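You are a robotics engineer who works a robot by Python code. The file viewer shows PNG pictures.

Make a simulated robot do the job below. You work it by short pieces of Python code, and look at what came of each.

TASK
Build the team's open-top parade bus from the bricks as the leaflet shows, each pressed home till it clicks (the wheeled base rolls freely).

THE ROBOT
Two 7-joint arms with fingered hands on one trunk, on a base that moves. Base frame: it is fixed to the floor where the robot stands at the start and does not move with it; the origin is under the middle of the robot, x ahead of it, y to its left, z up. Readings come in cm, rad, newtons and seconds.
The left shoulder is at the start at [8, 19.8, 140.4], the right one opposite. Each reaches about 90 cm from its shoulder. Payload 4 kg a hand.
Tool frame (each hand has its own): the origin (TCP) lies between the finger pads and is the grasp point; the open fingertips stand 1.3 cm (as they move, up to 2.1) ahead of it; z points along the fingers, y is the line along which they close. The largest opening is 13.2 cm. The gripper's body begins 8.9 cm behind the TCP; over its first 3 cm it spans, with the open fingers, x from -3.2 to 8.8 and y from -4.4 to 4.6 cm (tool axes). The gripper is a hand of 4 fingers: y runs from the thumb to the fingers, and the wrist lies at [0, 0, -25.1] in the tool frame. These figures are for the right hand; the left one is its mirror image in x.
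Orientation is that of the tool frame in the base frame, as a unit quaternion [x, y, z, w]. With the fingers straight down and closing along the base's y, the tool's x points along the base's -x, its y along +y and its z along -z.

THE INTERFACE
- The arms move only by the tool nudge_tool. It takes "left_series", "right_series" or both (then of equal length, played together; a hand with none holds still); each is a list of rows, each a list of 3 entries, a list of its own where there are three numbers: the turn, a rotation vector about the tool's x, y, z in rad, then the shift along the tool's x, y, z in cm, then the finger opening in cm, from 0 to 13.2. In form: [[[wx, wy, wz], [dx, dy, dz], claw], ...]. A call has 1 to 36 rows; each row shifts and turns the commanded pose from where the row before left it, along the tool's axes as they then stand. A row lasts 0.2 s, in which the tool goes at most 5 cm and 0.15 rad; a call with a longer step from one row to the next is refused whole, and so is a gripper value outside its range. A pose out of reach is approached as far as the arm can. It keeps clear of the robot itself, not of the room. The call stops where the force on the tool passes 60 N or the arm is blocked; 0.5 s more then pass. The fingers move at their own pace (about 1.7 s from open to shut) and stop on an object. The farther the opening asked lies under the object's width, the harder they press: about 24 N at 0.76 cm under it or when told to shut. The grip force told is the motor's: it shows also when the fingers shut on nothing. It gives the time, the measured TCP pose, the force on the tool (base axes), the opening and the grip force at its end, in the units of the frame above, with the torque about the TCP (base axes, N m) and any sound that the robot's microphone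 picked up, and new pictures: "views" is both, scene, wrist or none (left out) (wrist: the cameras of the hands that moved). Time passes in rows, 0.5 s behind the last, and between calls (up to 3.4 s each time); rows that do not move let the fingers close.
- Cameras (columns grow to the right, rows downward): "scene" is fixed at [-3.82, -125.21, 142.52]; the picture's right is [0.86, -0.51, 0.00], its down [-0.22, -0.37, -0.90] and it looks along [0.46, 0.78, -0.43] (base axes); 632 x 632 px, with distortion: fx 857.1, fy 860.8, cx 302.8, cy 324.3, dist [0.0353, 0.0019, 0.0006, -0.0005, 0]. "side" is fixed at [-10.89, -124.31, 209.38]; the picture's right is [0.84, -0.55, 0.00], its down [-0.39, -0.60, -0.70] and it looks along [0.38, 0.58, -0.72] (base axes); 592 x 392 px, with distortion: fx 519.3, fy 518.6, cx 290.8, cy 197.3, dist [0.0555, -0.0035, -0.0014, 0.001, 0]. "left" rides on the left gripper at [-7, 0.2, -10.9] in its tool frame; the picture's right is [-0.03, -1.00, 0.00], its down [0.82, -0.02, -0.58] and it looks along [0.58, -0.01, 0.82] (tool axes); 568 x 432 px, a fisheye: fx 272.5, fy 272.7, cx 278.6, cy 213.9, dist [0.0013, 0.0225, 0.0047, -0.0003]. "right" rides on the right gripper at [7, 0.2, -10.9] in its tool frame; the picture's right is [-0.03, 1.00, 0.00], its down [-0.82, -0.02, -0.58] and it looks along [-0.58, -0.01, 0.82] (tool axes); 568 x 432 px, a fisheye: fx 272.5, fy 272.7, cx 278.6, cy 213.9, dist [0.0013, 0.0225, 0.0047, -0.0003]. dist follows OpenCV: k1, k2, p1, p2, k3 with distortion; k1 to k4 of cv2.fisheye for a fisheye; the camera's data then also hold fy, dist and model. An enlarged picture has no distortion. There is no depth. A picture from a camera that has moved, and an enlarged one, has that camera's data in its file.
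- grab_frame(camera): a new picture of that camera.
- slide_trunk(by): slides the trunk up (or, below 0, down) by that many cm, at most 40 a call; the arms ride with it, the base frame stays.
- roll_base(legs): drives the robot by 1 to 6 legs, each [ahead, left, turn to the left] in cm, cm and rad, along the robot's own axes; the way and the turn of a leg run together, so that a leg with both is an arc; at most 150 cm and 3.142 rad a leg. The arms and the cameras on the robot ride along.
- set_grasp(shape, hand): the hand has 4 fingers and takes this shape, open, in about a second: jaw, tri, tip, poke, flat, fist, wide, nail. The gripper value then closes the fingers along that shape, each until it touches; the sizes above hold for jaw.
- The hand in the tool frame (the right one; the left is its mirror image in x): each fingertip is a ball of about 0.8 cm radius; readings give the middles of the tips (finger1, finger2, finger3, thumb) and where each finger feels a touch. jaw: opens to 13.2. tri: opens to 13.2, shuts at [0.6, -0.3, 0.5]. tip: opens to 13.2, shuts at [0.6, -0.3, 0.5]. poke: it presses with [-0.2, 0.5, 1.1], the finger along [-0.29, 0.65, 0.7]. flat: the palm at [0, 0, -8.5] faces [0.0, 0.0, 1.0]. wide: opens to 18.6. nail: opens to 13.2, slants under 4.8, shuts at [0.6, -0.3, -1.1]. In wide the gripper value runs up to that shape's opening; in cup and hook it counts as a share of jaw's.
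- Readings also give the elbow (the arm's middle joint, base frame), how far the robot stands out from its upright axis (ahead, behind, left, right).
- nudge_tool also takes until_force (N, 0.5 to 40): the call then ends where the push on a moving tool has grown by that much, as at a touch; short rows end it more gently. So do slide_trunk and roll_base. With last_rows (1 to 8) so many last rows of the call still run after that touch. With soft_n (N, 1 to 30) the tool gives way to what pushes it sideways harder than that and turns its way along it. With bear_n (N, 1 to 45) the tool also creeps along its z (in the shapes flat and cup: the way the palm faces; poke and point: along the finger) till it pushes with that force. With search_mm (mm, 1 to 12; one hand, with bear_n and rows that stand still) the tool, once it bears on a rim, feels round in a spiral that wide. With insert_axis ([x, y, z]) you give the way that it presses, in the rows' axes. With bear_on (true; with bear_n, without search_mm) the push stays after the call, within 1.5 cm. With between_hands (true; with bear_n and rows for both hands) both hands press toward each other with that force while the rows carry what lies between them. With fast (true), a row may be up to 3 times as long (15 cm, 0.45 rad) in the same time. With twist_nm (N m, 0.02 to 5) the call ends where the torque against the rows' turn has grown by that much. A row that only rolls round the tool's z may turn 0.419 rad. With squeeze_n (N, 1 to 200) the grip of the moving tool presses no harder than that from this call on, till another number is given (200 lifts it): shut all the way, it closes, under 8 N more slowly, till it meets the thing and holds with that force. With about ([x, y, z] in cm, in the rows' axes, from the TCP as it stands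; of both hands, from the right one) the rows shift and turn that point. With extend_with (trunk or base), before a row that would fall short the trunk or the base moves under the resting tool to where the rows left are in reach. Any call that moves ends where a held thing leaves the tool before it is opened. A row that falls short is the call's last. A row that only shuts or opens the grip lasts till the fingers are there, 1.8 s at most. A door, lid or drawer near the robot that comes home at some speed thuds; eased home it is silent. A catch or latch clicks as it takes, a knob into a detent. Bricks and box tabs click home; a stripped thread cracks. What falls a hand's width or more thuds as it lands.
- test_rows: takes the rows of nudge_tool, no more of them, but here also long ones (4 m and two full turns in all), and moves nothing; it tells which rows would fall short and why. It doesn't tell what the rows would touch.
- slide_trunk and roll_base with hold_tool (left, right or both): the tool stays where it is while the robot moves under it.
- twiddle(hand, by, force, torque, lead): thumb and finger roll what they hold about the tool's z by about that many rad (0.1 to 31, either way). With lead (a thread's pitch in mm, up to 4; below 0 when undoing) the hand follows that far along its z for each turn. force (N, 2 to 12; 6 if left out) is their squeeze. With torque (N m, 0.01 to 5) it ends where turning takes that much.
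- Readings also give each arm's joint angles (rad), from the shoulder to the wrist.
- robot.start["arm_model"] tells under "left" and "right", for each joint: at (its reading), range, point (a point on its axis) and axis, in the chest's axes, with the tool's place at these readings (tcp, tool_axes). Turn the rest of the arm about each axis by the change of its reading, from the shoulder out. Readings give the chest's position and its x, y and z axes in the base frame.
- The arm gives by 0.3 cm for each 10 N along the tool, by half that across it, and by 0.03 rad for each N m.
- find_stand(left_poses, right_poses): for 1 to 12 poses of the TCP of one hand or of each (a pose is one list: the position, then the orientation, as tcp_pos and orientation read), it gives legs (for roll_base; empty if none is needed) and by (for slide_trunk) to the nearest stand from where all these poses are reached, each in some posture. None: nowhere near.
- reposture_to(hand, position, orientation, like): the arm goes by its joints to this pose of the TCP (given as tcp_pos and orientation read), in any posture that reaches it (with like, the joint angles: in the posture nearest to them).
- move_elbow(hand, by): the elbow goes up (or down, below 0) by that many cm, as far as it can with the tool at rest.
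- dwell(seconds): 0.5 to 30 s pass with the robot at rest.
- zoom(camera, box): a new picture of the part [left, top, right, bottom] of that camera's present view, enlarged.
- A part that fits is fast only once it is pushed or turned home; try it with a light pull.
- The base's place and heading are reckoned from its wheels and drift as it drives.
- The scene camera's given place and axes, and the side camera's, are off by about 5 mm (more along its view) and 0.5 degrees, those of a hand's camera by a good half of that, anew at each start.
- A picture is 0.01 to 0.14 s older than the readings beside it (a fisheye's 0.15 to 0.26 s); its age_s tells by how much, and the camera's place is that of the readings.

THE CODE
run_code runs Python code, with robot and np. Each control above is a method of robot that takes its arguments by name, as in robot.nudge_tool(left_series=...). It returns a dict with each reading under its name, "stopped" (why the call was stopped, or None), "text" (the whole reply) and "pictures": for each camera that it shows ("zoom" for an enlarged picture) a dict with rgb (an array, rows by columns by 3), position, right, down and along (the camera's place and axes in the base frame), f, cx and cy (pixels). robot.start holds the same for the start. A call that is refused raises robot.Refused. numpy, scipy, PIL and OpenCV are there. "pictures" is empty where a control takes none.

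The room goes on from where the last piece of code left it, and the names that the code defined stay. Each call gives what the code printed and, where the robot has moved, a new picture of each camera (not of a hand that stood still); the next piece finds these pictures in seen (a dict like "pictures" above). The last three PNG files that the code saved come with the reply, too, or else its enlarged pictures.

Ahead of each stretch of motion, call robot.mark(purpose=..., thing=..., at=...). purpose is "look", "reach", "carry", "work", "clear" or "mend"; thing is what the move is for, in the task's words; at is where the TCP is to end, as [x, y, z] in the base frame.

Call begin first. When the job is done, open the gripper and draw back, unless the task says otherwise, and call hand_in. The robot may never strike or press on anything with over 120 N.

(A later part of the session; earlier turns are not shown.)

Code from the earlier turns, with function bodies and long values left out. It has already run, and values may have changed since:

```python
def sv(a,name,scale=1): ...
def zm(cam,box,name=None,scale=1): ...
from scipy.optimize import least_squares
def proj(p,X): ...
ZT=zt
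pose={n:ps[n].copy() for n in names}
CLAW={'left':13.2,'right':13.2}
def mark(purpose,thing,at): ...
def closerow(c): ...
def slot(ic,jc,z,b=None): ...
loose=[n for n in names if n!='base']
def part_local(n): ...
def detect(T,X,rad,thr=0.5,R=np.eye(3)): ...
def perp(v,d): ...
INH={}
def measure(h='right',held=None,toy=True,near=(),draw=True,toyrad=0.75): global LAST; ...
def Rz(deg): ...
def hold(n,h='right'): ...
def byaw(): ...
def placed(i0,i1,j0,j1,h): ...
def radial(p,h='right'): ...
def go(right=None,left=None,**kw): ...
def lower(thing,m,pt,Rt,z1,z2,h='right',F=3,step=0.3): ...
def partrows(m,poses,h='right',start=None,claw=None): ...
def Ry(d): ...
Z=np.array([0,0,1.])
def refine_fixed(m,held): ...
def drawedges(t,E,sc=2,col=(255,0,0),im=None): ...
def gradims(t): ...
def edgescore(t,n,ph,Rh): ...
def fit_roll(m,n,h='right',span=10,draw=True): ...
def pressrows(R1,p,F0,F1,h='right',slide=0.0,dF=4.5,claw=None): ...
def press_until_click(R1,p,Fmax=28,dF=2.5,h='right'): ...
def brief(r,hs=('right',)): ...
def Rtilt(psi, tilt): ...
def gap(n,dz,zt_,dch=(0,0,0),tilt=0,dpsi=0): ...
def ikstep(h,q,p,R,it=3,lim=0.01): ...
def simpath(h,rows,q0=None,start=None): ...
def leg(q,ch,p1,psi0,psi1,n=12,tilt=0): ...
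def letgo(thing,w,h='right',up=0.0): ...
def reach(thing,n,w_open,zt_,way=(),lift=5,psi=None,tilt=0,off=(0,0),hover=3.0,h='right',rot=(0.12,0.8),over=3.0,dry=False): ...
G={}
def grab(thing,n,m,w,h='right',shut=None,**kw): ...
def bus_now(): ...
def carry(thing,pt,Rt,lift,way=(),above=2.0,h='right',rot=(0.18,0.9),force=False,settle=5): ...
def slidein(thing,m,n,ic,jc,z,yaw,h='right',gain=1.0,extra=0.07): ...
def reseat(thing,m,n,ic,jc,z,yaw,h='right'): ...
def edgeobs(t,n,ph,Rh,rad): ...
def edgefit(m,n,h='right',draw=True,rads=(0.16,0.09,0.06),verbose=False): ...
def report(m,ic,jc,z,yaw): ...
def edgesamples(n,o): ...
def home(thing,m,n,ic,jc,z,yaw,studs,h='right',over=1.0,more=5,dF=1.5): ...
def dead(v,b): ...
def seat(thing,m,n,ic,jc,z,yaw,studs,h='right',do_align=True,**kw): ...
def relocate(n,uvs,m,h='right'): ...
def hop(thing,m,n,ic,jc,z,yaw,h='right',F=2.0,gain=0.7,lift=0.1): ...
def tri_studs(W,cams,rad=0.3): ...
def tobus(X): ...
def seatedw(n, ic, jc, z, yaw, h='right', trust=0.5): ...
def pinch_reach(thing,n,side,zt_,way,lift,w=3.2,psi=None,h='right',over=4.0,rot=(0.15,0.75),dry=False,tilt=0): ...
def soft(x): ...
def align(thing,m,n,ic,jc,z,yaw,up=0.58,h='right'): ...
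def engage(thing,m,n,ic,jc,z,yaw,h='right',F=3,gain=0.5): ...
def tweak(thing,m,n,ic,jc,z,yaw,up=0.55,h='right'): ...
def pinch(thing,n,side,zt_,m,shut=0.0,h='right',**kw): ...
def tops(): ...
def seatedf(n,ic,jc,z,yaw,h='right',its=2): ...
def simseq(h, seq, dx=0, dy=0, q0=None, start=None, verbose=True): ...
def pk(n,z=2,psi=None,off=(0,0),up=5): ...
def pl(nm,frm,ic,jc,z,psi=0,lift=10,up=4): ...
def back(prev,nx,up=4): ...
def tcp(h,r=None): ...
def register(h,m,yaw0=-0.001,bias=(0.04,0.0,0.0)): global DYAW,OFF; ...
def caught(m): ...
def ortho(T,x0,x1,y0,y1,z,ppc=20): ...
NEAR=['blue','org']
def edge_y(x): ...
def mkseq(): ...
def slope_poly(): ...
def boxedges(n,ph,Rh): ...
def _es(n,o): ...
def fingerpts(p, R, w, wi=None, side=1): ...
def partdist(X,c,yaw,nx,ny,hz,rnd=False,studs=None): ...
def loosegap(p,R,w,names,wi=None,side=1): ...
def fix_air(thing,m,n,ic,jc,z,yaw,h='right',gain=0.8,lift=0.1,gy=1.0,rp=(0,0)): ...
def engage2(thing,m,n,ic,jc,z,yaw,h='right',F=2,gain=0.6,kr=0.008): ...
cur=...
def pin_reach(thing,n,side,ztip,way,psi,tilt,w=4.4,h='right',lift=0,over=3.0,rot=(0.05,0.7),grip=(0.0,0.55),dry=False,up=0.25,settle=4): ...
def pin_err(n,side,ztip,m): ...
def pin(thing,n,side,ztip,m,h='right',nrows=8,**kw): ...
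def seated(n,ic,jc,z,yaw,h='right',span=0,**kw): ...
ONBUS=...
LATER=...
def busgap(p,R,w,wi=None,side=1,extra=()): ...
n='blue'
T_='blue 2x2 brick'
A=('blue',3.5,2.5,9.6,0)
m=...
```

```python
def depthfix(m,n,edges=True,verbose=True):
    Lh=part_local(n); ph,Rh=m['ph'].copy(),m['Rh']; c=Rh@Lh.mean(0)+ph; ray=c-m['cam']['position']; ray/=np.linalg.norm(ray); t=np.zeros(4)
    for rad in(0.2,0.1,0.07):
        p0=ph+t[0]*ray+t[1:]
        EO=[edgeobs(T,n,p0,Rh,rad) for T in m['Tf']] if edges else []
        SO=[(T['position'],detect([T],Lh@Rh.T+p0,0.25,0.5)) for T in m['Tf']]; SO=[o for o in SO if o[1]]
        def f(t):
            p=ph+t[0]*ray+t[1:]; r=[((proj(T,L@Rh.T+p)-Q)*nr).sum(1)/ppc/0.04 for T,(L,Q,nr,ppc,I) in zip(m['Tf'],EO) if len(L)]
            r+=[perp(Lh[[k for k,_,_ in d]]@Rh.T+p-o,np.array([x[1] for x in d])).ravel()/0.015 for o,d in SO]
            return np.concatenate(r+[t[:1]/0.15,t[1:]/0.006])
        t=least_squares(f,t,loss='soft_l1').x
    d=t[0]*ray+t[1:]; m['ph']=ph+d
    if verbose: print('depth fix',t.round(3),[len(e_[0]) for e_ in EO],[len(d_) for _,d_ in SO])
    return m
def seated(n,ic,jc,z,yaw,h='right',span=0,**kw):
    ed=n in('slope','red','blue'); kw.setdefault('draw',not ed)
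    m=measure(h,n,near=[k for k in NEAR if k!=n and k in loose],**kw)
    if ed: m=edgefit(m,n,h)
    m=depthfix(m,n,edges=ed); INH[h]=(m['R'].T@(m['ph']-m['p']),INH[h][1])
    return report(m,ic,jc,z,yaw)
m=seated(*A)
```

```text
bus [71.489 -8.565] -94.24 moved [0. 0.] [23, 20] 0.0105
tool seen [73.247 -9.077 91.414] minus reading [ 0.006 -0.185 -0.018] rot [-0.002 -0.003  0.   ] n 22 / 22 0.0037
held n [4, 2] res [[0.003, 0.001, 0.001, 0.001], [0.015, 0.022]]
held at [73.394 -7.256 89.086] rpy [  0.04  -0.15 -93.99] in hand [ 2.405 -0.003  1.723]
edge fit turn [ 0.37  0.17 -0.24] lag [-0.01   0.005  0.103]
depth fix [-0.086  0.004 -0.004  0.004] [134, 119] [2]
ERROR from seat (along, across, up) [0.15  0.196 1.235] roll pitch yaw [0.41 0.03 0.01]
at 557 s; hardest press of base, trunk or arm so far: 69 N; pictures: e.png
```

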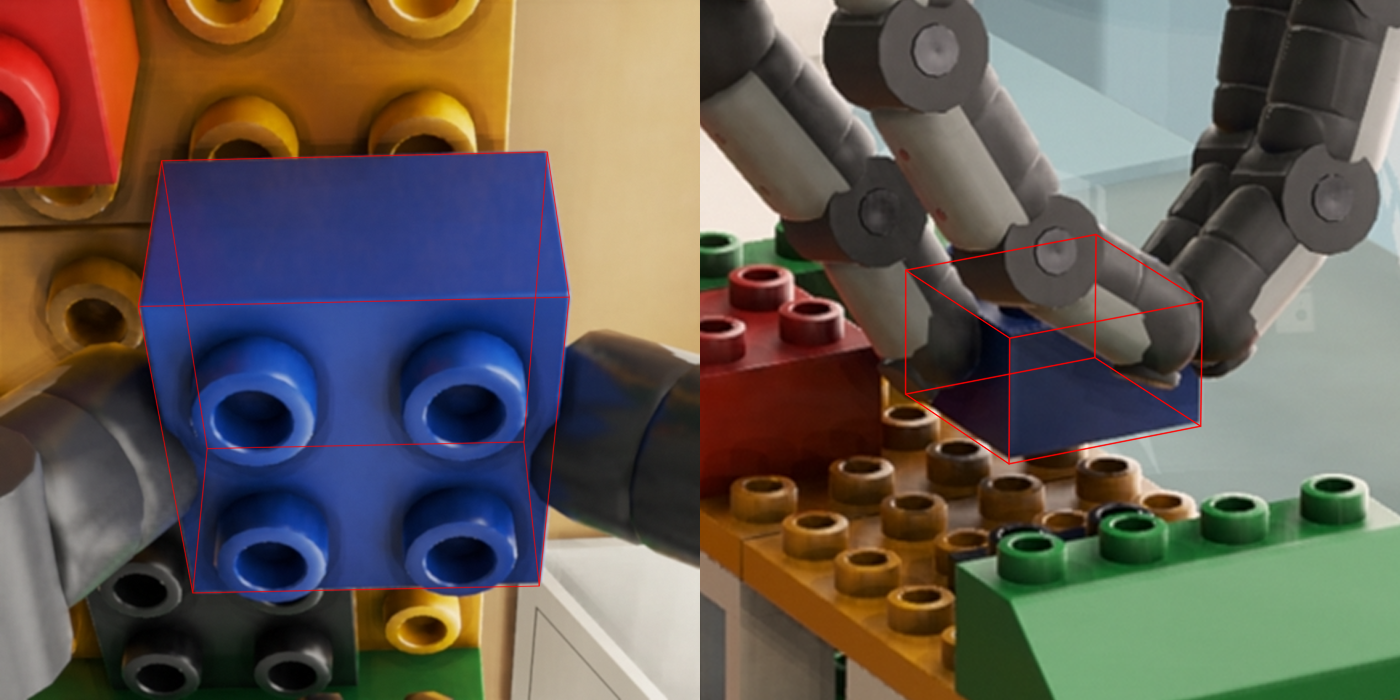

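```python
def align2(thing,m,n,ic,jc,z,yaw,up=0.6,h='right',gain=0.85,gy=1.0,rp=(0,0),pre=(0,0)):
    Rb=Rz(byaw()); R=m['R']; c=CLAW[h]; e=m['err']
    rv=np.radians(-gy*m['rpy'][2])*Z+Rz(byaw()+yaw)@np.radians([rp[0]*(pre[0]-m['rpy'][0]),rp[1]*(pre[1]-m['rpy'][1]),0])
    d=-gain*(Rb@np.r_[e[:2],0])+np.cross(rv,m['p']-m['ph']); dz=(up-e[2])*0.9*Z; p0=m['ph'].copy()
    rows=[[(R.T@rv/2).tolist(),(R.T@(d/2+dz*0.25)).tolist(),c]]*2+[[[0,0,0],(R.T@(dz*0.5)).tolist(),c]]+hold(5,h)
    mark('carry',thing,m['p']+d+dz); go(**{h:rows}); m=seated(n,ic,jc,z,yaw,h); print('asked',d+dz,'got',m['ph']-p0); return m
m=align2(T_,m,*A,rp=(1,0),pre=(-0.3,0))
for k in range(2):
    if np.abs(m['err'][:2]).max()<=0.05: break
    m=fix_air(T_,m,*A,gain=0.8,gy=0)
```

```text
t 559.1 right W [73.05 -8.69 90.78] rpy [ -0.6 -16.  -93.9] F [0.07, -0.01, -0.11] T [-0.01, -0.01, 0.02] w 1.8 g 24.7
bus [71.49  -8.563] -94.23 moved [0.    0.002] [17, 21] 0.0121
tool seen [73.071 -8.865 90.842] minus reading [ 0.021 -0.172  0.06 ] rot [-0.001 -0.005  0.001] n 21 / 21 0.0044
held n [4, 2] res [[0.001, 0.0, 0.001, 0.001], [0.005, 0.015]]
held at [73.188 -7.045 88.514] rpy [ -0.67  -0.02 -93.9 ] in hand [2.395 0.001 1.734]
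edge fit turn [0.37 0.14 0.11] lag [-0.004  0.003  0.042]
depth fix [-0.038  0.003 -0.003  0.003] [139, 109] [2]
ERROR from seat (along, across, up) [-0.042 -0.026  0.661] roll pitch yaw [-0.29  0.12  0.43]
asked [-0.128  0.138 -0.572] got [-0.207  0.211 -0.574]
at 559 s; hardest press of base, trunk or arm so far: 69 N; pictures: scene, right, side, e.png
```

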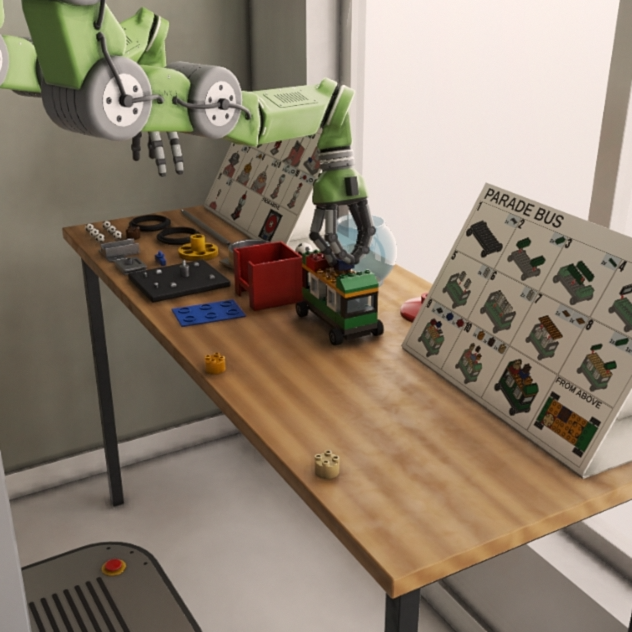

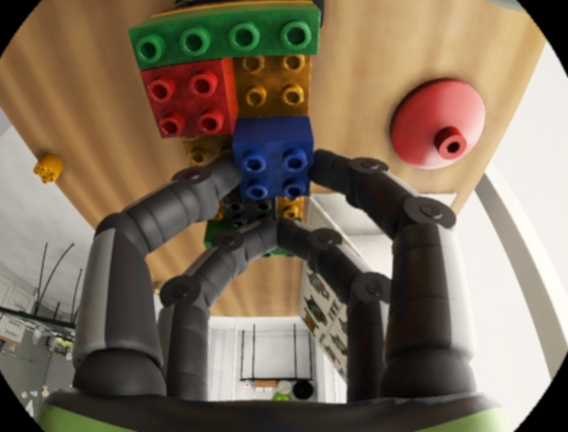

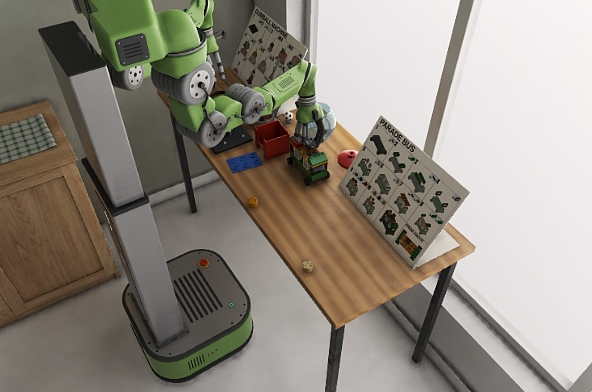

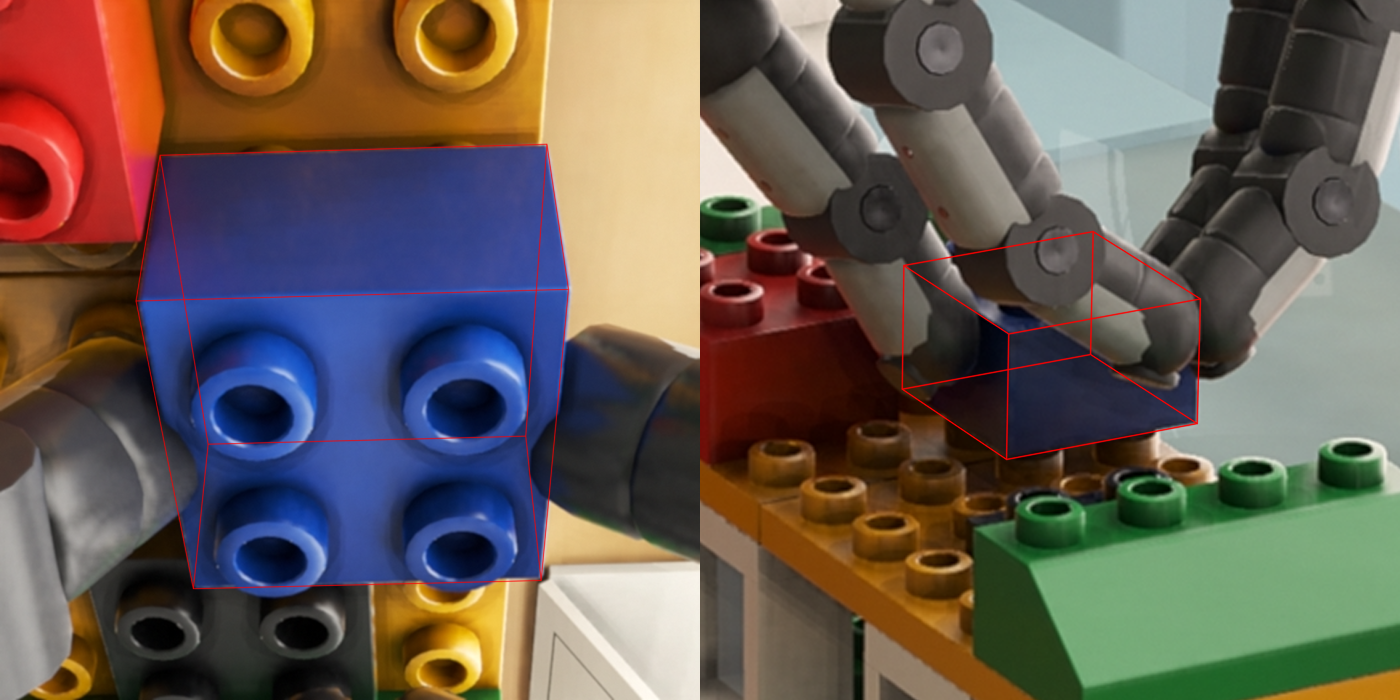

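```python
m=engage2(T_,m,*A)
if m['caught']:
    m=home(T_,m,*A,4,over=2.5,more=7,dF=1.8); print(cur['right_fingertips'],cur.get('right_touch'))
```

```text
t 560.4 right W [73.09 -8.75 90.42] rpy [ -0.4 -16.  -94. ] F [0.54, 0.02, 2.85] T [0.04, 0.0, -0.04] w 1.82 g 24.3
bus [71.489 -8.55 ] -94.22 moved [-0.     0.013] [16, 17] 0.0138
tool seen [73.081 -8.89  90.504] minus reading [-0.009 -0.137  0.082] rot [-0.    -0.004  0.   ] n 24 / 24 0.0038
held n [4, 2] res [[0.002, 0.001, 0.001, 0.001], [0.01, 0.019]]
held at [73.201 -7.066 88.205] rpy [ -0.25   0.06 -94.06] in hand [ 2.39  -0.003  1.708]
edge fit turn [0.33 0.02 0.1 ] lag [-0.     0.003  0.032]
depth fix [-0.03   0.003 -0.002  0.001] [145, 110] [2]
ERROR from seat (along, across, up) [ 0.    -0.008  0.342] roll pitch yaw [0.08 0.08 0.26]
CAUGHT
t 562.1 right W [73.   -8.54 90.  ] rpy [ -0.2 -15.6 -94. ] F [-1.35, 0.08, 10.49] T [0.16, 0.02, -0.06] w 1.83 g 24.2
  > heard: click
bus [71.497 -8.449] -94.21 moved [0.007 0.101] [14, 16] 0.0134
tool seen [73.102 -8.798 90.08 ] minus reading [ 0.103 -0.254  0.077] rot [-0.001 -0.004  0.001] n 21 / 21 0.0041
held n [4, 2] res [[0.002, 0.001, 0.002, 0.001], [0.005, 0.011]]
held at [73.21  -6.961 87.872] rpy [  0.11   0.04 -93.98] in hand [ 2.367 -0.022  1.629]
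edge fit turn [-0.65 -0.36 -0.22] lag [ 0.004 -0.001 -0.005]
depth fix [-0.041  0.004  0.002 -0.002] [131, 117] [2]
ERROR from seat (along, across, up) [ 0.009 -0.029  0.003] roll pitch yaw [-0.53 -0.32  0.02]
CLICK
[[1.82, 2.02, 0.4], [-1.72, 0.59, 0.41], [-1.82, -0.4, 0.4], [1.77, -1.96, 0.45]] [[1.77, 1.61, 0.37], None, None, [1.84, -1.55, 0.53]]
at 562 s; hardest press of base, trunk or arm so far: 69 N; pictures: scene, right, side, e.png
```

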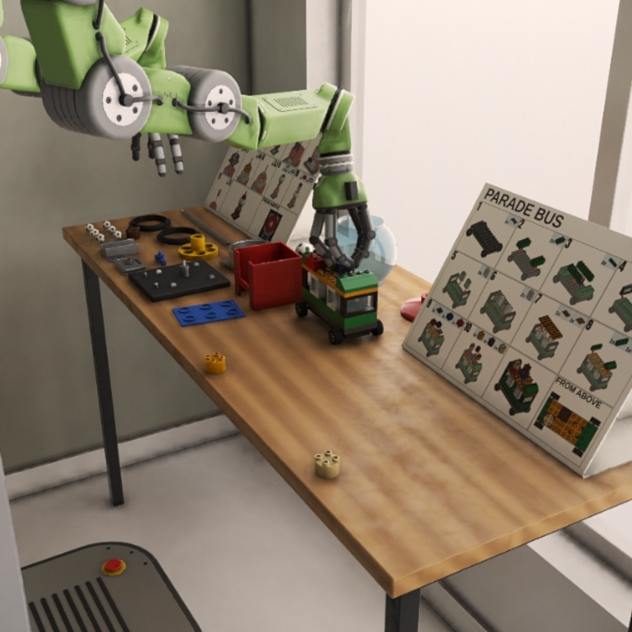

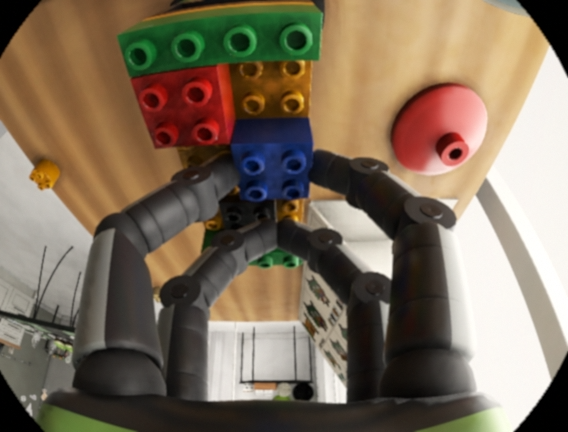

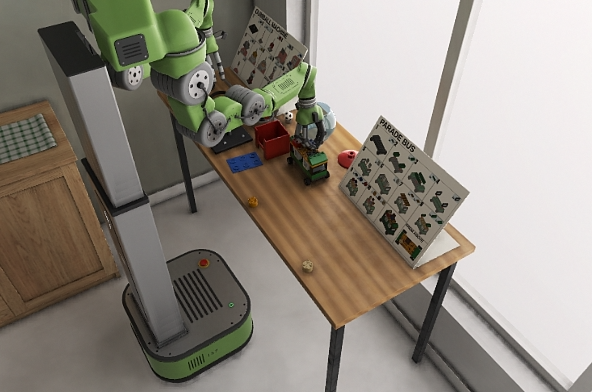

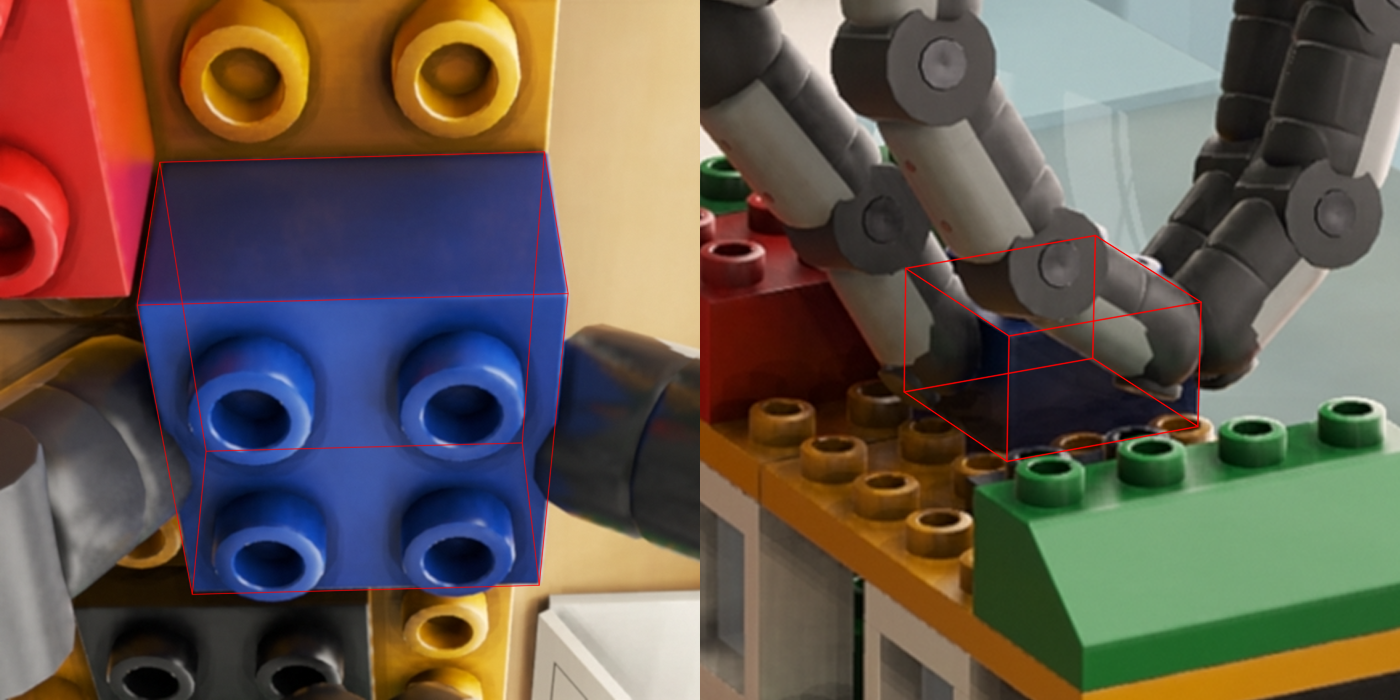

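```python
letgo(T_,3.9); placed(3,4,2,3,1.92); INH.pop('right',None); ONBUS['blue']=LATER['blue']
n='org'; T_='orange round brick'
if pin_reach(T_,n,+1,1.42,[np.array([56,-13,ZT+16])],np.degrees(pose[n][2]),25,lift=5.0,rot=(0.25,0.8),grip=(0.3,0.6),over=4.5):
    m=measure('right',None,False,['org']); print(pin_err(n,1,1.42,m))
```

```text
t 564.0 right W [73.08 -8.72 90.21] rpy [ -0.6 -16.  -93.9] F [-0.5, 0.5, 0.1] T [-0.01, 0.01, -0.02] w 3.8 g 0.0
17 rows; column gap 7.4 joint margin 0.02 3 every row is in reach
t 567.5 right W [ 45.77 -14.03  81.06] rpy [ -0.  -25.1 -85.6] F [-0.17, 0.11, -0.03] T [0.0, 0.02, 0.0] w 4.2 g 0.2
gap 10.1 [-0.691, -0.956, 1.41, 0.789, 0.218, -1.824, 1.255]
tool seen [ 45.795 -14.201  81.059] minus reading [ 0.023 -0.175 -0.004] rot [ 0.    -0.001 -0.001] n 4 / 4 0.0015
[ 0.371 -0.069  0.026]
at 568 s; hardest press of base, trunk or arm so far: 69 N; pictures: scene, right, side, m.png
```

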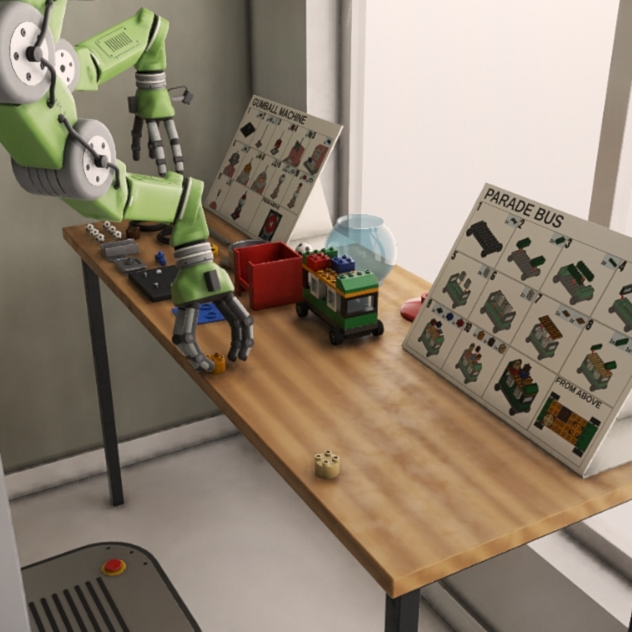

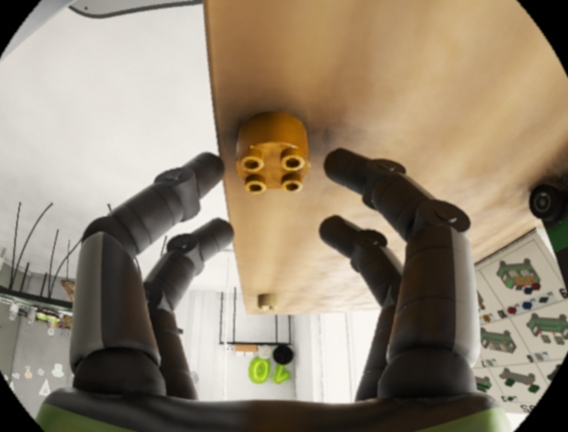

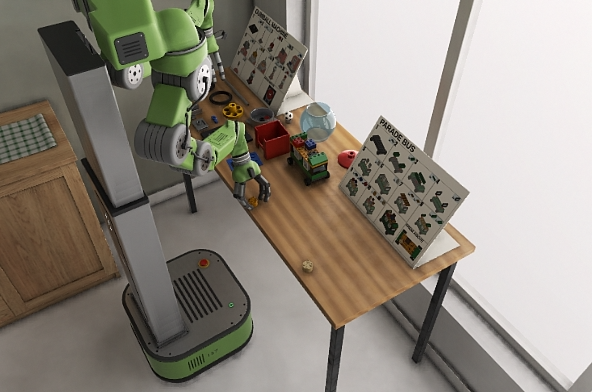

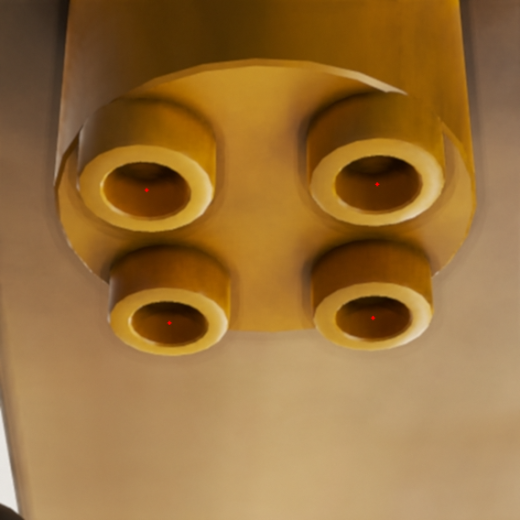

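```python
e=pin_err(n,1,1.42,m); d=0.9*e; mark('reach',T_,G['right'][0])
go(right=[[[0,0,0],(d/2).tolist(),4.2],[[0,0,0],(d/2).tolist(),4.0]]+[[[0,0,0],[0,0,0],3.8]]*4)
m=measure('right',None,False,['org'],draw=False); e=pin_err(n,1,1.42,m); print(e,cur['right_fingertips'])
if np.abs(e).max()<0.14:
    go(right=closerow(0.0)*8); print(cur['right_fingertips'],cur.get('right_touch'))
    INH['right']=(m['R'].T@(np.r_[pose[n][:2],ZT]-m['p']),m['R'].T@Rz(np.degrees(pose[n][2]))); loose.remove(n)
    sv(zm('right',(190,90,370,250))['rgb'],'a.png')
```

```text
t 569.2 right W [ 45.74 -13.55  81.01] rpy [ -0.  -25.1 -85.6] F [-0.16, -0.07, -0.06] T [0.01, -0.01, -0.01] w 3.69 g 0.1
tool seen [ 45.772 -13.808  80.892] minus reading [ 0.032 -0.261 -0.121] rot [ 0.001 -0.001 -0.001] n 4 / 4 0.0019
[-0.057 -0.076  0.042] [[1.86, 2.69, 0.48], [-1.73, 2.65, 0.47], [-1.79, -2.74, 0.53], [1.79, -2.7, 0.48]]
t 571.7 right W [ 45.74 -13.55  81.01] rpy [ -0.  -25.1 -85.6] F [0.04, 0.2, 0.11] T [0.01, -0.01, 0.01] w 1.73 g 24.0
[[1.81, 2.06, 0.35], [-1.81, 0.35, 0.49], [-1.76, -0.56, 0.42], [1.79, -1.92, 0.48]] [[1.75, 1.74, 0.53], None, None, [1.85, -1.51, 0.37]]
at 572 s; hardest press of base, trunk or arm so far: 69 N; pictures: scene, right, side, a.png
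```

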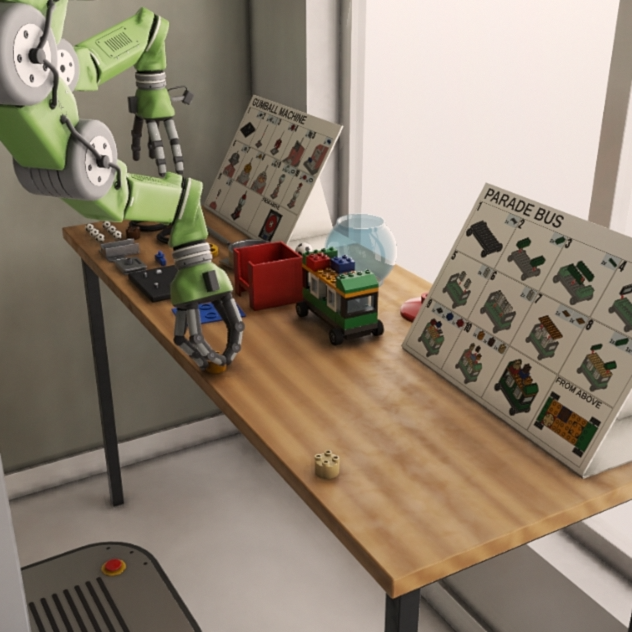

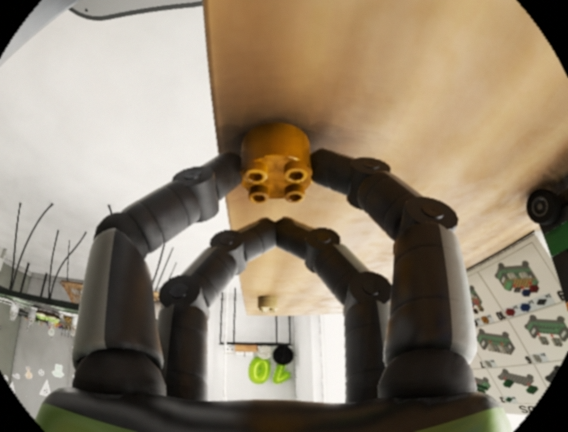

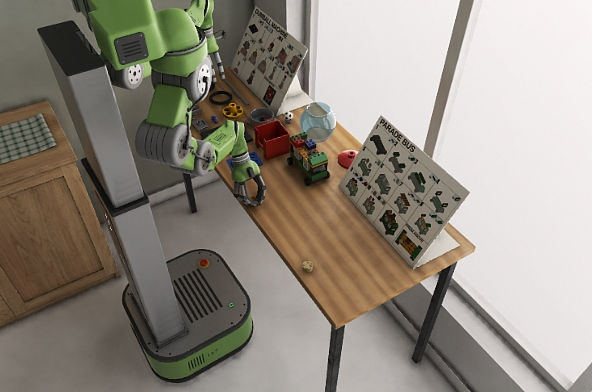

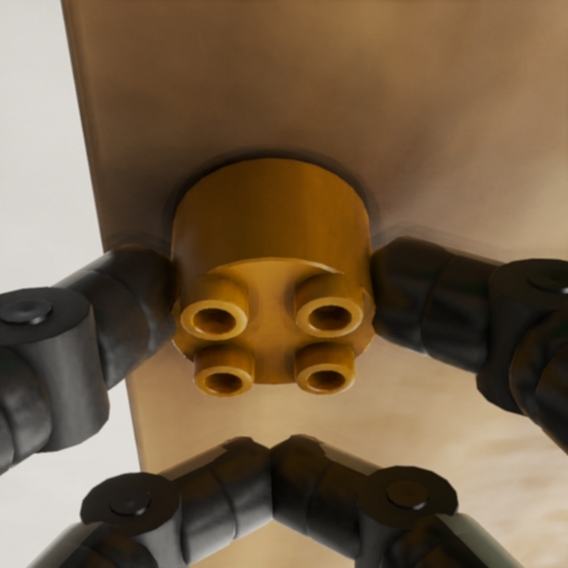

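```python
ROUND=('org','tan','brown'); RR=1.575
_box1=boxedges; _es1=_es
def boxedges(n,ph,Rh):
    if n not in ROUND: return _box1(n,ph,Rh)
    a=np.linspace(0,2*np.pi,25); E=[]
    for z in(0,1.92):
        V=np.c_[RR*np.cos(a),RR*np.sin(a),z+0*a]@Rh.T+ph; E+=[(V[k],V[k+1]) for k in range(24)]
    return E
def _es(n,o):
    if n not in ROUND: return _es1(n,o)
    az=np.arctan2(o[1],o[0]); half=np.arccos(RR/np.hypot(o[0],o[1])); L=[];D=[];I=[]
    for a in np.linspace(0,2*np.pi,80,endpoint=False):
        c=np.array([np.cos(a),np.sin(a),0]); t=np.array([-c[1],c[0],0]); da=abs((a-az+np.pi)%(2*np.pi)-np.pi)
        if da<half: L.append(RR*c); D.append(t); I.append(1)
        if abs((a+np.pi/4)%(np.pi/2)-np.pi/4)<0.42: L.append(RR*c+[0,0,1.92]); D.append(t); I.append(2)
    for s in(-1,1):
        c=np.array([np.cos(az+s*half),np.sin(az+s*half),0])
        for z in np.arange(0.1,1.85,0.12): L.append(RR*c+[0,0,z]); D.append([0,0,1.]); I.append(4+s)
    return np.array(L),np.array(D),np.array(I)
def seated(n,ic,jc,z,yaw,h='right',span=0,**kw):
    ed=n in('slope','red','blue')+ROUND; kw.setdefault('draw',not ed)
    m=measure(h,n,near=[k for k in NEAR if k!=n and k in loose],**kw)
    if ed: m=edgefit(m,n,h)
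    m=depthfix(m,n,edges=ed); INH[h]=(m['R'].T@(m['ph']-m['p']),INH[h][1])
    return report(m,ic,jc,z,yaw)
A=('org',6.5,1.5,10.24,0)
if carry(T_,slot(6.5-0.25,1.5,10.24+1.1),Rz(byaw()),9,way=[np.array([59,-13,ZT+18.5])],above=3.5,settle=8,rot=(0.15,0.8)):
    m=seated(*A)
```

```text
20 rows; column gap 7.6 joint margin 0.01 3 every row is in reach
t 575.8 right W [ 71.15 -12.39  91.92] rpy [ -0.  -25.1 -94.5] F [0.18, -0.04, -0.02] T [-0.02, -0.02, 0.02] w 1.73 g 23.8
Traceback (most recent call last):
  File "code40", line 43, in measure
    b,k,e=fit_toy(Tf,toyrad); print('bus',b[:2],np.degrees(b[2]).round(2),'moved',(b-pose['base'])[:2],k,round(e,4)); pose['base']=b
          ~~~~~~~^^^^^^^^^^^
  File "code40", line 31, in fit_toy
    O=[(p['position'],detect([p],toyW(L,b),rd)) for p in Tf]; O=[(o,d) for o,d in O if d]
                      ~~~~~~^^^^^^^^^^^^^^^^^^
  File "code40", line 12, in detect
    f=findstud(T,x,rad,R)
  File "code42", line 9, in findstud
    uv=proj(p,(X+U[:,None,:]*RR[None,:,None]).reshape(-1,3))
                             ~~^^^^^^^^^^^^^
TypeError: 'float' object is not subscriptable
at 576 s; hardest press of base, trunk or arm so far: 69 N; pictures: scene, right, side, 2156_zoom.png, 2157_zoom.png
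```

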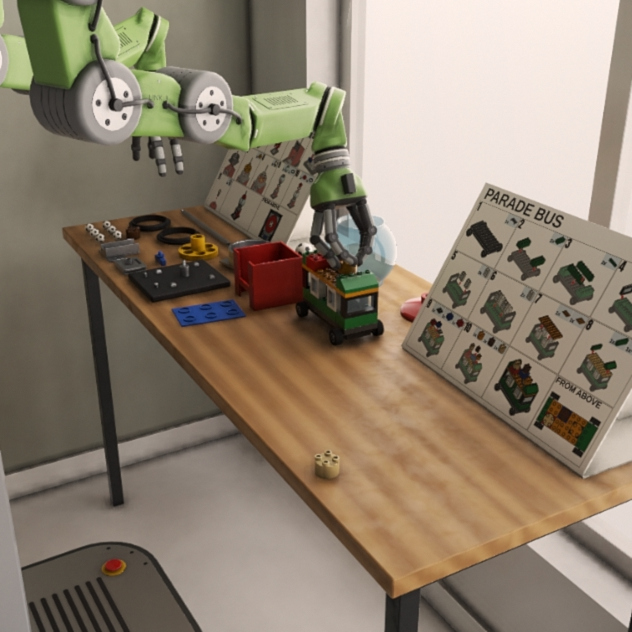

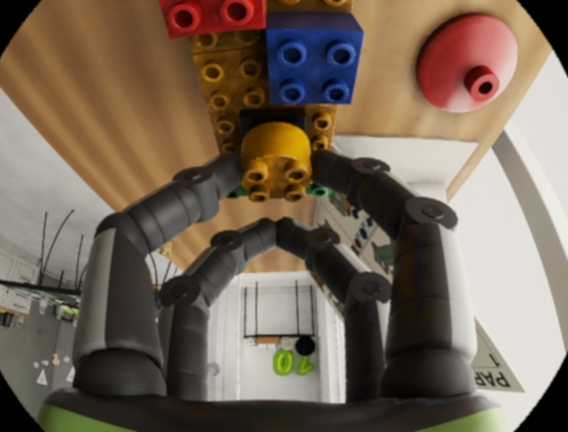

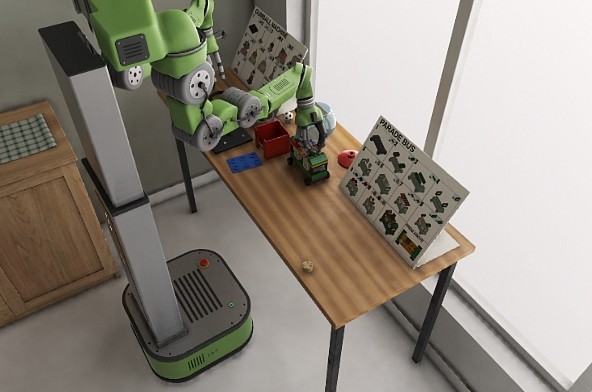

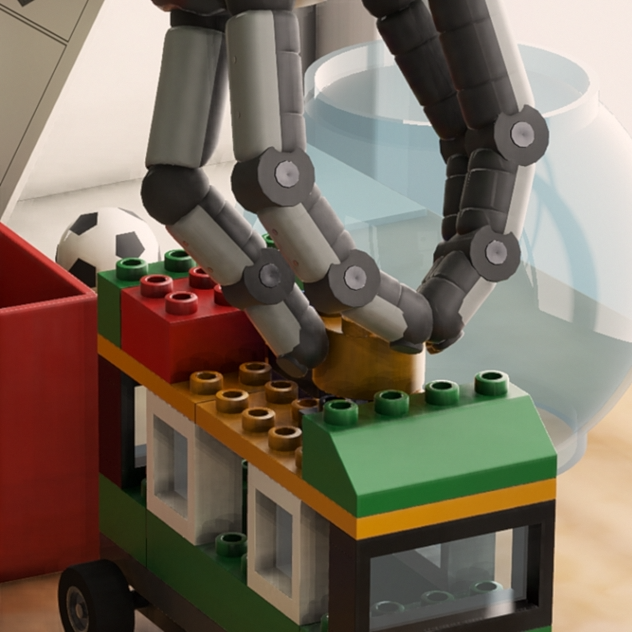

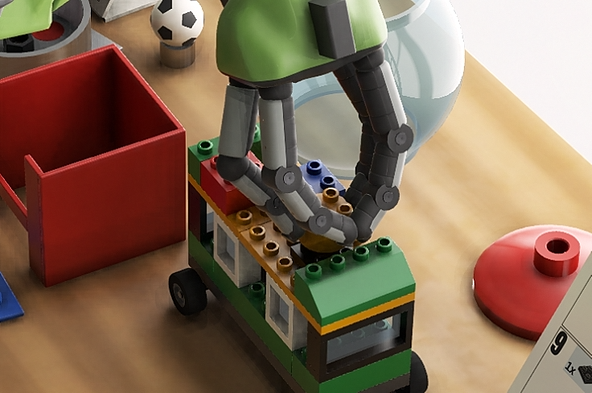

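```python
import linecache,re
RR=np.arange(0.14,0.62,0.008); RND=1.575
def boxedges(n,ph,Rh):
    if n not in ROUND: return _box1(n,ph,Rh)
    a=np.linspace(0,2*np.pi,25); E=[]
    for z in(0,1.92):
        V=np.c_[RND*np.cos(a),RND*np.sin(a),z+0*a]@Rh.T+ph; E+=[(V[k],V[k+1]) for k in range(24)]
    return E
def _es(n,o):
    if n not in ROUND: return _es1(n,o)
    az=np.arctan2(o[1],o[0]); half=np.arccos(min(RND/np.hypot(o[0],o[1]),1)); L=[];D=[];I=[]
    for a in np.linspace(0,2*np.pi,80,endpoint=False):
        c=np.array([np.cos(a),np.sin(a),0]); t=np.array([-c[1],c[0],0]); da=abs((a-az+np.pi)%(2*np.pi)-np.pi)
        if da<half: L.append(RND*c); D.append(t); I.append(1)
        if abs((a+np.pi/4)%(np.pi/2)-np.pi/4)<0.42: L.append(RND*c+[0,0,1.92]); D.append(t); I.append(2)
    for s in(-1,1):
        c=np.array([np.cos(az+s*half),np.sin(az+s*half),0])
        for z in np.arange(0.1,1.85,0.12): L.append(RND*c+[0,0,z]); D.append([0,0,1.]); I.append(4+s)
    return np.array(L),np.array(D),np.array(I)
m=seated(*A); m=edgefit(m,'org',verbose=True); report(m,*A[1:])
```

```text
bus [71.485 -8.602] -94.19 moved [-0.012 -0.153] [16, 11] 0.0103
tool seen [ 71.222 -12.683  91.973] minus reading [ 0.076 -0.292  0.05 ] rot [-0.001 -0.004 -0.001] n 16 / 16 0.0041
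held n [4, 2] res [[0.002, 0.001, 0.003, 0.001], [0.022, 0.018]]
held at [ 71.407 -11.295  89.487] rpy [  0.09   0.48 -94.54] in hand [2.323 0.063 1.656]
edge fit turn [-0.29 -0.35 -0.09] lag [-0.001  0.025  0.032]
depth fix [-0.048 -0.003  0.001 -0.001] [64, 54] [2]
ERROR from seat (along, across, up) [-0.495  0.103  0.984] roll pitch yaw [-0.2   0.14 -0.44]
{1: (36, 0.005), 2: (29, 0.003), 3: (14, -0.032), 5: (14, -0.015)}
{1: (33, 0.004), 2: (18, -0.002), 3: (4, -0.009), 5: (11, -0.004)}
edge fit turn [ 0.01  0.02 -0.  ] lag [-0.001  0.031  0.034]
ERROR from seat (along, across, up) [-0.452  0.105  0.956] roll pitch yaw [-0.19  0.16 -0.45]
at 576 s; hardest press of base, trunk or arm so far: 69 N; pictures: e.png
```

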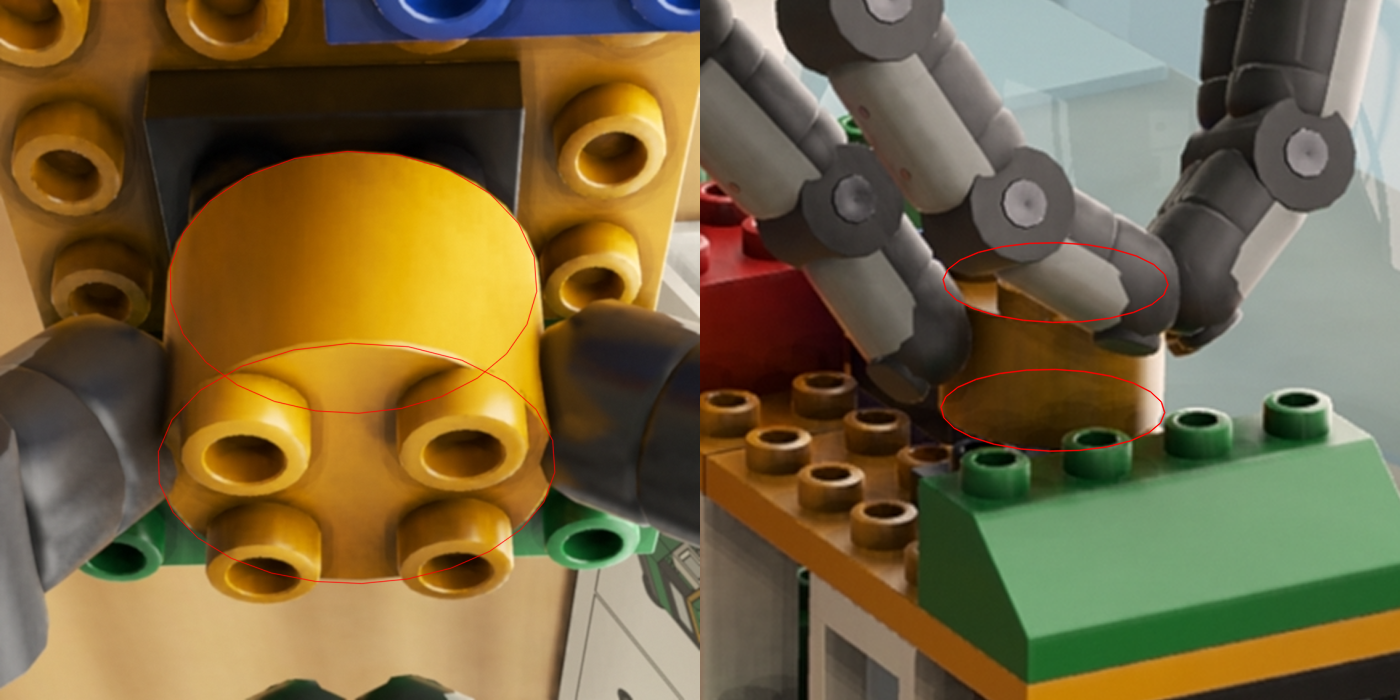

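```python
m['err'][0]=-0.47
m=align2(T_,m,*A,gain=0.8,rp=(1,0),pre=(-0.3,0))
for k in range(2):
    if np.abs(m['err'][:2]).max()<=0.05: break
    m=fix_air(T_,m,*A,gain=0.8,gy=0)
```

```text
t 577.5 right W [ 71.03 -13.14  91.77] rpy [ -0.  -25.2 -94.1] F [0.01, -0.05, -0.07] T [0.02, 0.03, 0.0] w 1.73 g 24.3
bus [71.481 -8.672] -94.16 moved [-0.004 -0.07 ] [14, 11] 0.0124
tool seen [ 71.169 -13.272  91.782] minus reading [ 0.141 -0.131  0.009] rot [-0.002 -0.002  0.   ] n 15 / 15 0.0043
held n [4, 1] res [[0.004, 0.001, 0.003, 0.005], [0.052]]
held at [ 71.343 -11.858  89.314] rpy [  0.     0.44 -93.98] in hand [2.34  0.068 1.625]
edge fit turn [-0.41 -0.37 -0.17] lag [0.004 0.106 0.002]
depth fix [-0.006 -0.005  0.003 -0.004] [53, 48] [2]
ERROR from seat (along, across, up) [0.063 0.071 0.764] roll pitch yaw [-0.4   0.07  0.01]
asked [-0.096 -0.37  -0.32 ] got [-0.075 -0.581 -0.191]
t 578.8 right W [ 71.06 -12.96  91.7 ] rpy [ -0.  -25.2 -94.1] F [0.37, 0.26, -0.09] T [0.01, 0.0, 0.02] w 1.73 g 24.1
bus [71.48  -8.674] -94.19 moved [-0.    -0.002] [14, 12] 0.0112
tool seen [ 71.092 -13.154  91.795] minus reading [ 0.035 -0.192  0.093] rot [-0.002 -0.002  0.   ] n 15 / 15 0.0037
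held n [4, 2] res [[0.001, 0.001, 0.003, 0.002], [0.015, 0.009]]
held at [ 71.263 -11.762  89.313] rpy [ -0.04   0.39 -94.05] in hand [2.326 0.066 1.648]
edge fit turn [-0.42 -0.39 -0.1 ] lag [-0.     0.005  0.004]
depth fix [-0.035 -0.002  0.002 -0.002] [47, 46] [2]
ERROR from seat (along, across, up) [-0.082 -0.011  0.805] roll pitch yaw [-0.46  0.    0.05]
asked [-0.053  0.054  0.   ] got [-0.074  0.149  0.04 ]
t 580.1 right W [ 71.06 -12.96  91.71] rpy [ -0.  -25.2 -94.1] F [0.01, 0.01, -0.22] T [-0.01, -0.01, 0.01] w 1.72 g 23.3
bus [71.481 -8.673] -94.2 moved [0.001 0.   ] [14, 12] 0.0111
tool seen [ 71.098 -13.156  91.8  ] minus reading [ 0.04  -0.194  0.087] rot [-0.002 -0.003 -0.   ] n 15 / 15 0.0031
held n [4, 2] res [[0.002, 0.001, 0.002, 0.001], [0.02, 0.019]]
held at [ 71.283 -11.765  89.317] rpy [ -0.12   0.41 -94.1 ] in hand [2.326 0.08  1.648]
edge fit turn [-0.44 -0.34 -0.15] lag [-0.005  0.006 -0.   ]
depth fix [-0.017 -0.003  0.003 -0.004] [52, 43] [2]
ERROR from seat (along, across, up) [-0.06   0.006  0.789] roll pitch yaw [-0.56  0.07 -0.05]
asked [ 0.004 -0.066  0.   ] got [ 0.016 -0.024 -0.016]
at 580 s; hardest press of base, trunk or arm so far: 69 N; pictures: scene, right, side, e.png
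```

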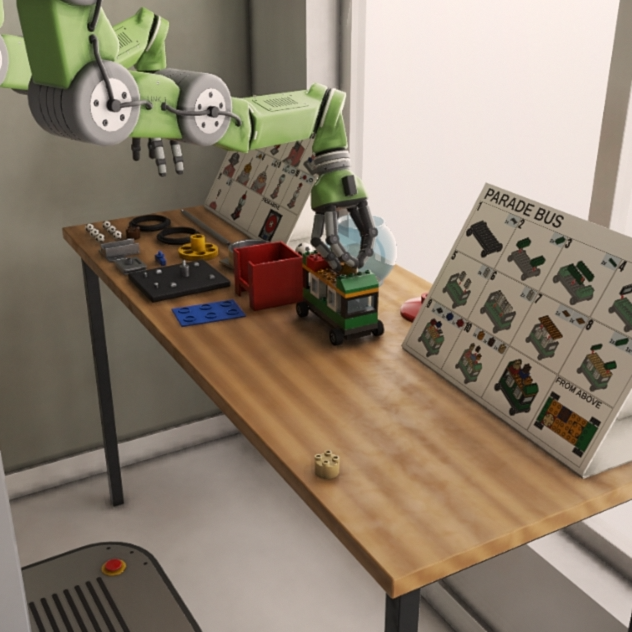

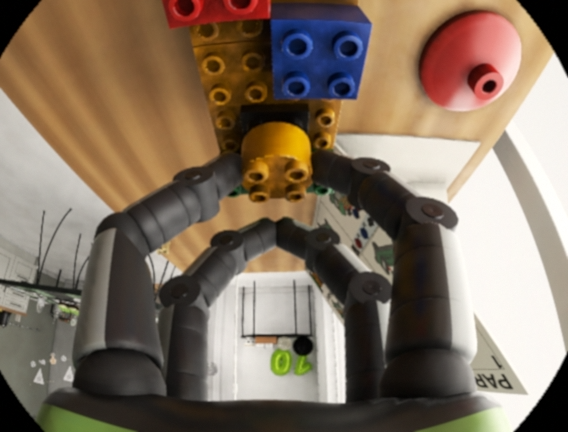

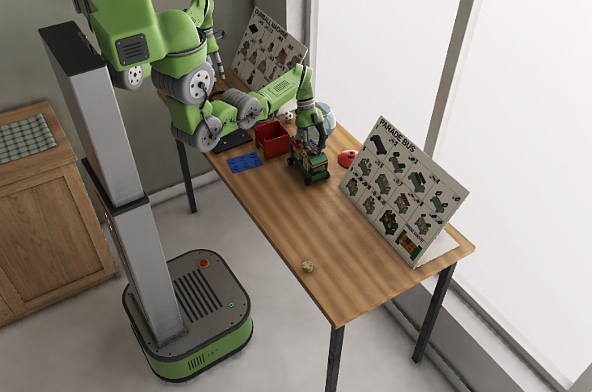

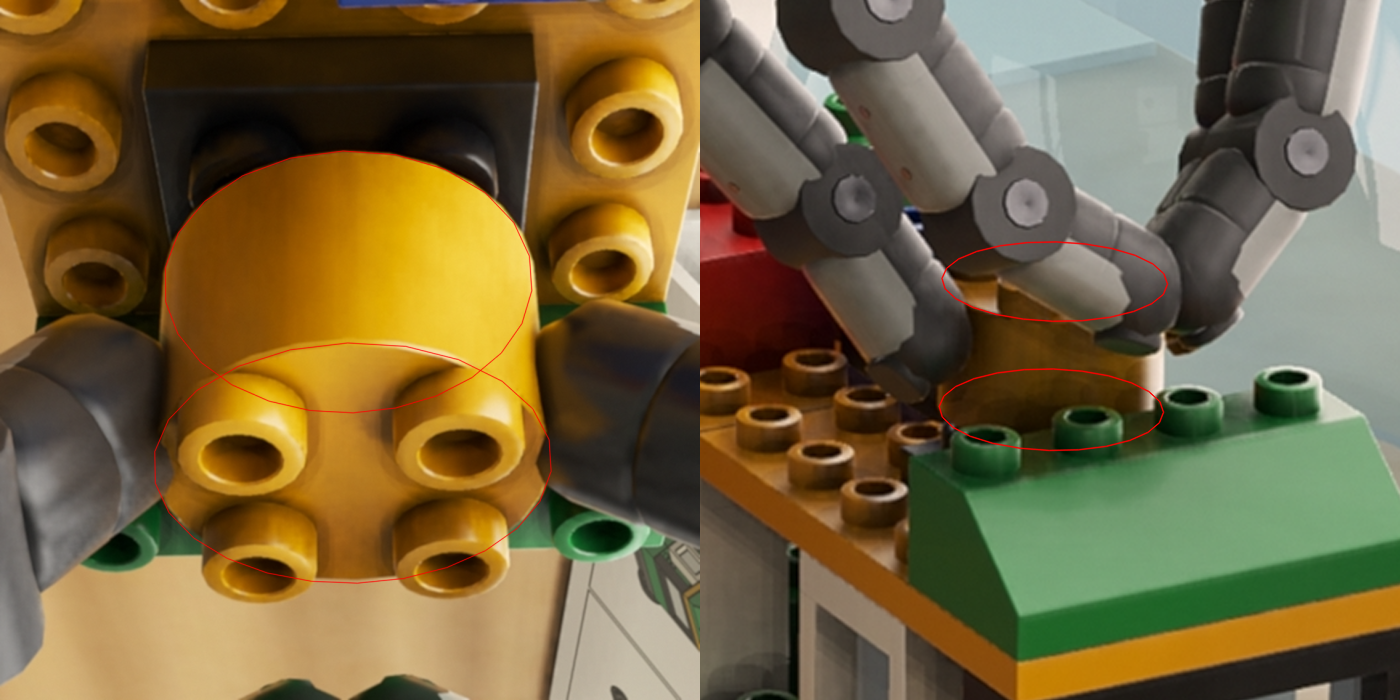

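```python
m=engage2(T_,m,*A,gain=0.3)
if m['caught']:
    m=home(T_,m,*A,4,over=2.5,more=7,dF=1.8); print(cur['right_fingertips'],cur.get('right_touch'))
```

```text
t 581.4 right W [ 71.09 -12.99  91.31] rpy [  0.2 -25.2 -94.2] F [1.58, -0.32, 2.13] T [0.06, -0.03, -0.03] w 1.71 g 24.3
bus [71.481 -8.672] -94.15 moved [-0.     0.002] [12, 10] 0.0119
tool seen [ 71.031 -13.235  91.325] minus reading [-0.056 -0.243  0.013] rot [-0.    -0.002  0.001] n 14 / 14 0.0044
held n [4, 2] res [[0.001, 0.001, 0.001, 0.001], [0.026, 0.022]]
held at [ 71.24  -11.859  88.863] rpy [  0.18   0.01 -94.13] in hand [2.303 0.1   1.639]
edge fit turn [-0.34 -0.84  0.08] lag [0.005 0.    0.003]
depth fix [-0.016 -0.001  0.    -0.001] [50, 40] [2]
ERROR from seat (along, across, up) [ 0.042 -0.024  0.356] roll pitch yaw [-0.16 -0.83  0.1 ]
CAUGHT
t 583.1 right W [ 71.01 -13.08  90.87] rpy [  0.4 -24.9 -94.2] F [1.59, -0.25, 10.07] T [0.13, -0.04, -0.03] w 1.71 g 24.0
  > heard: click
bus [71.49  -8.517] -94.14 moved [0.009 0.155] [10, 9] 0.014
tool seen [ 71.03  -13.074  90.892] minus reading [0.021 0.008 0.019] rot [-0.001 -0.001 -0.002] n 15 / 15 0.0042
held n [4, 2] res [[0.002, 0.001, 0.001, 0.001], [0.022, 0.02]]
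held at [ 71.254 -11.699  88.505] rpy [  0.01  -0.   -94.14] in hand [2.265 0.108 1.579]
edge fit turn [ 0.03 -0.3   0.03] lag [ 0.143 -0.001  0.043]
depth fix [-0.051 -0.004  0.001 -0.001] [51, 48] [2]
ERROR from seat (along, across, up) [ 0.026 -0.013 -0.012] roll pitch yaw [ 0.04 -0.3   0.02]
CLICK
[[1.84, 2.15, 0.36], [-1.81, 0.35, 0.49], [-1.76, -0.56, 0.42], [1.79, -1.92, 0.48]] [[1.74, 1.72, 0.49], None, None, [1.77, -1.46, 0.4]]
at 583 s; hardest press of base, trunk or arm so far: 69 N; pictures: scene, right, side, e.png
```

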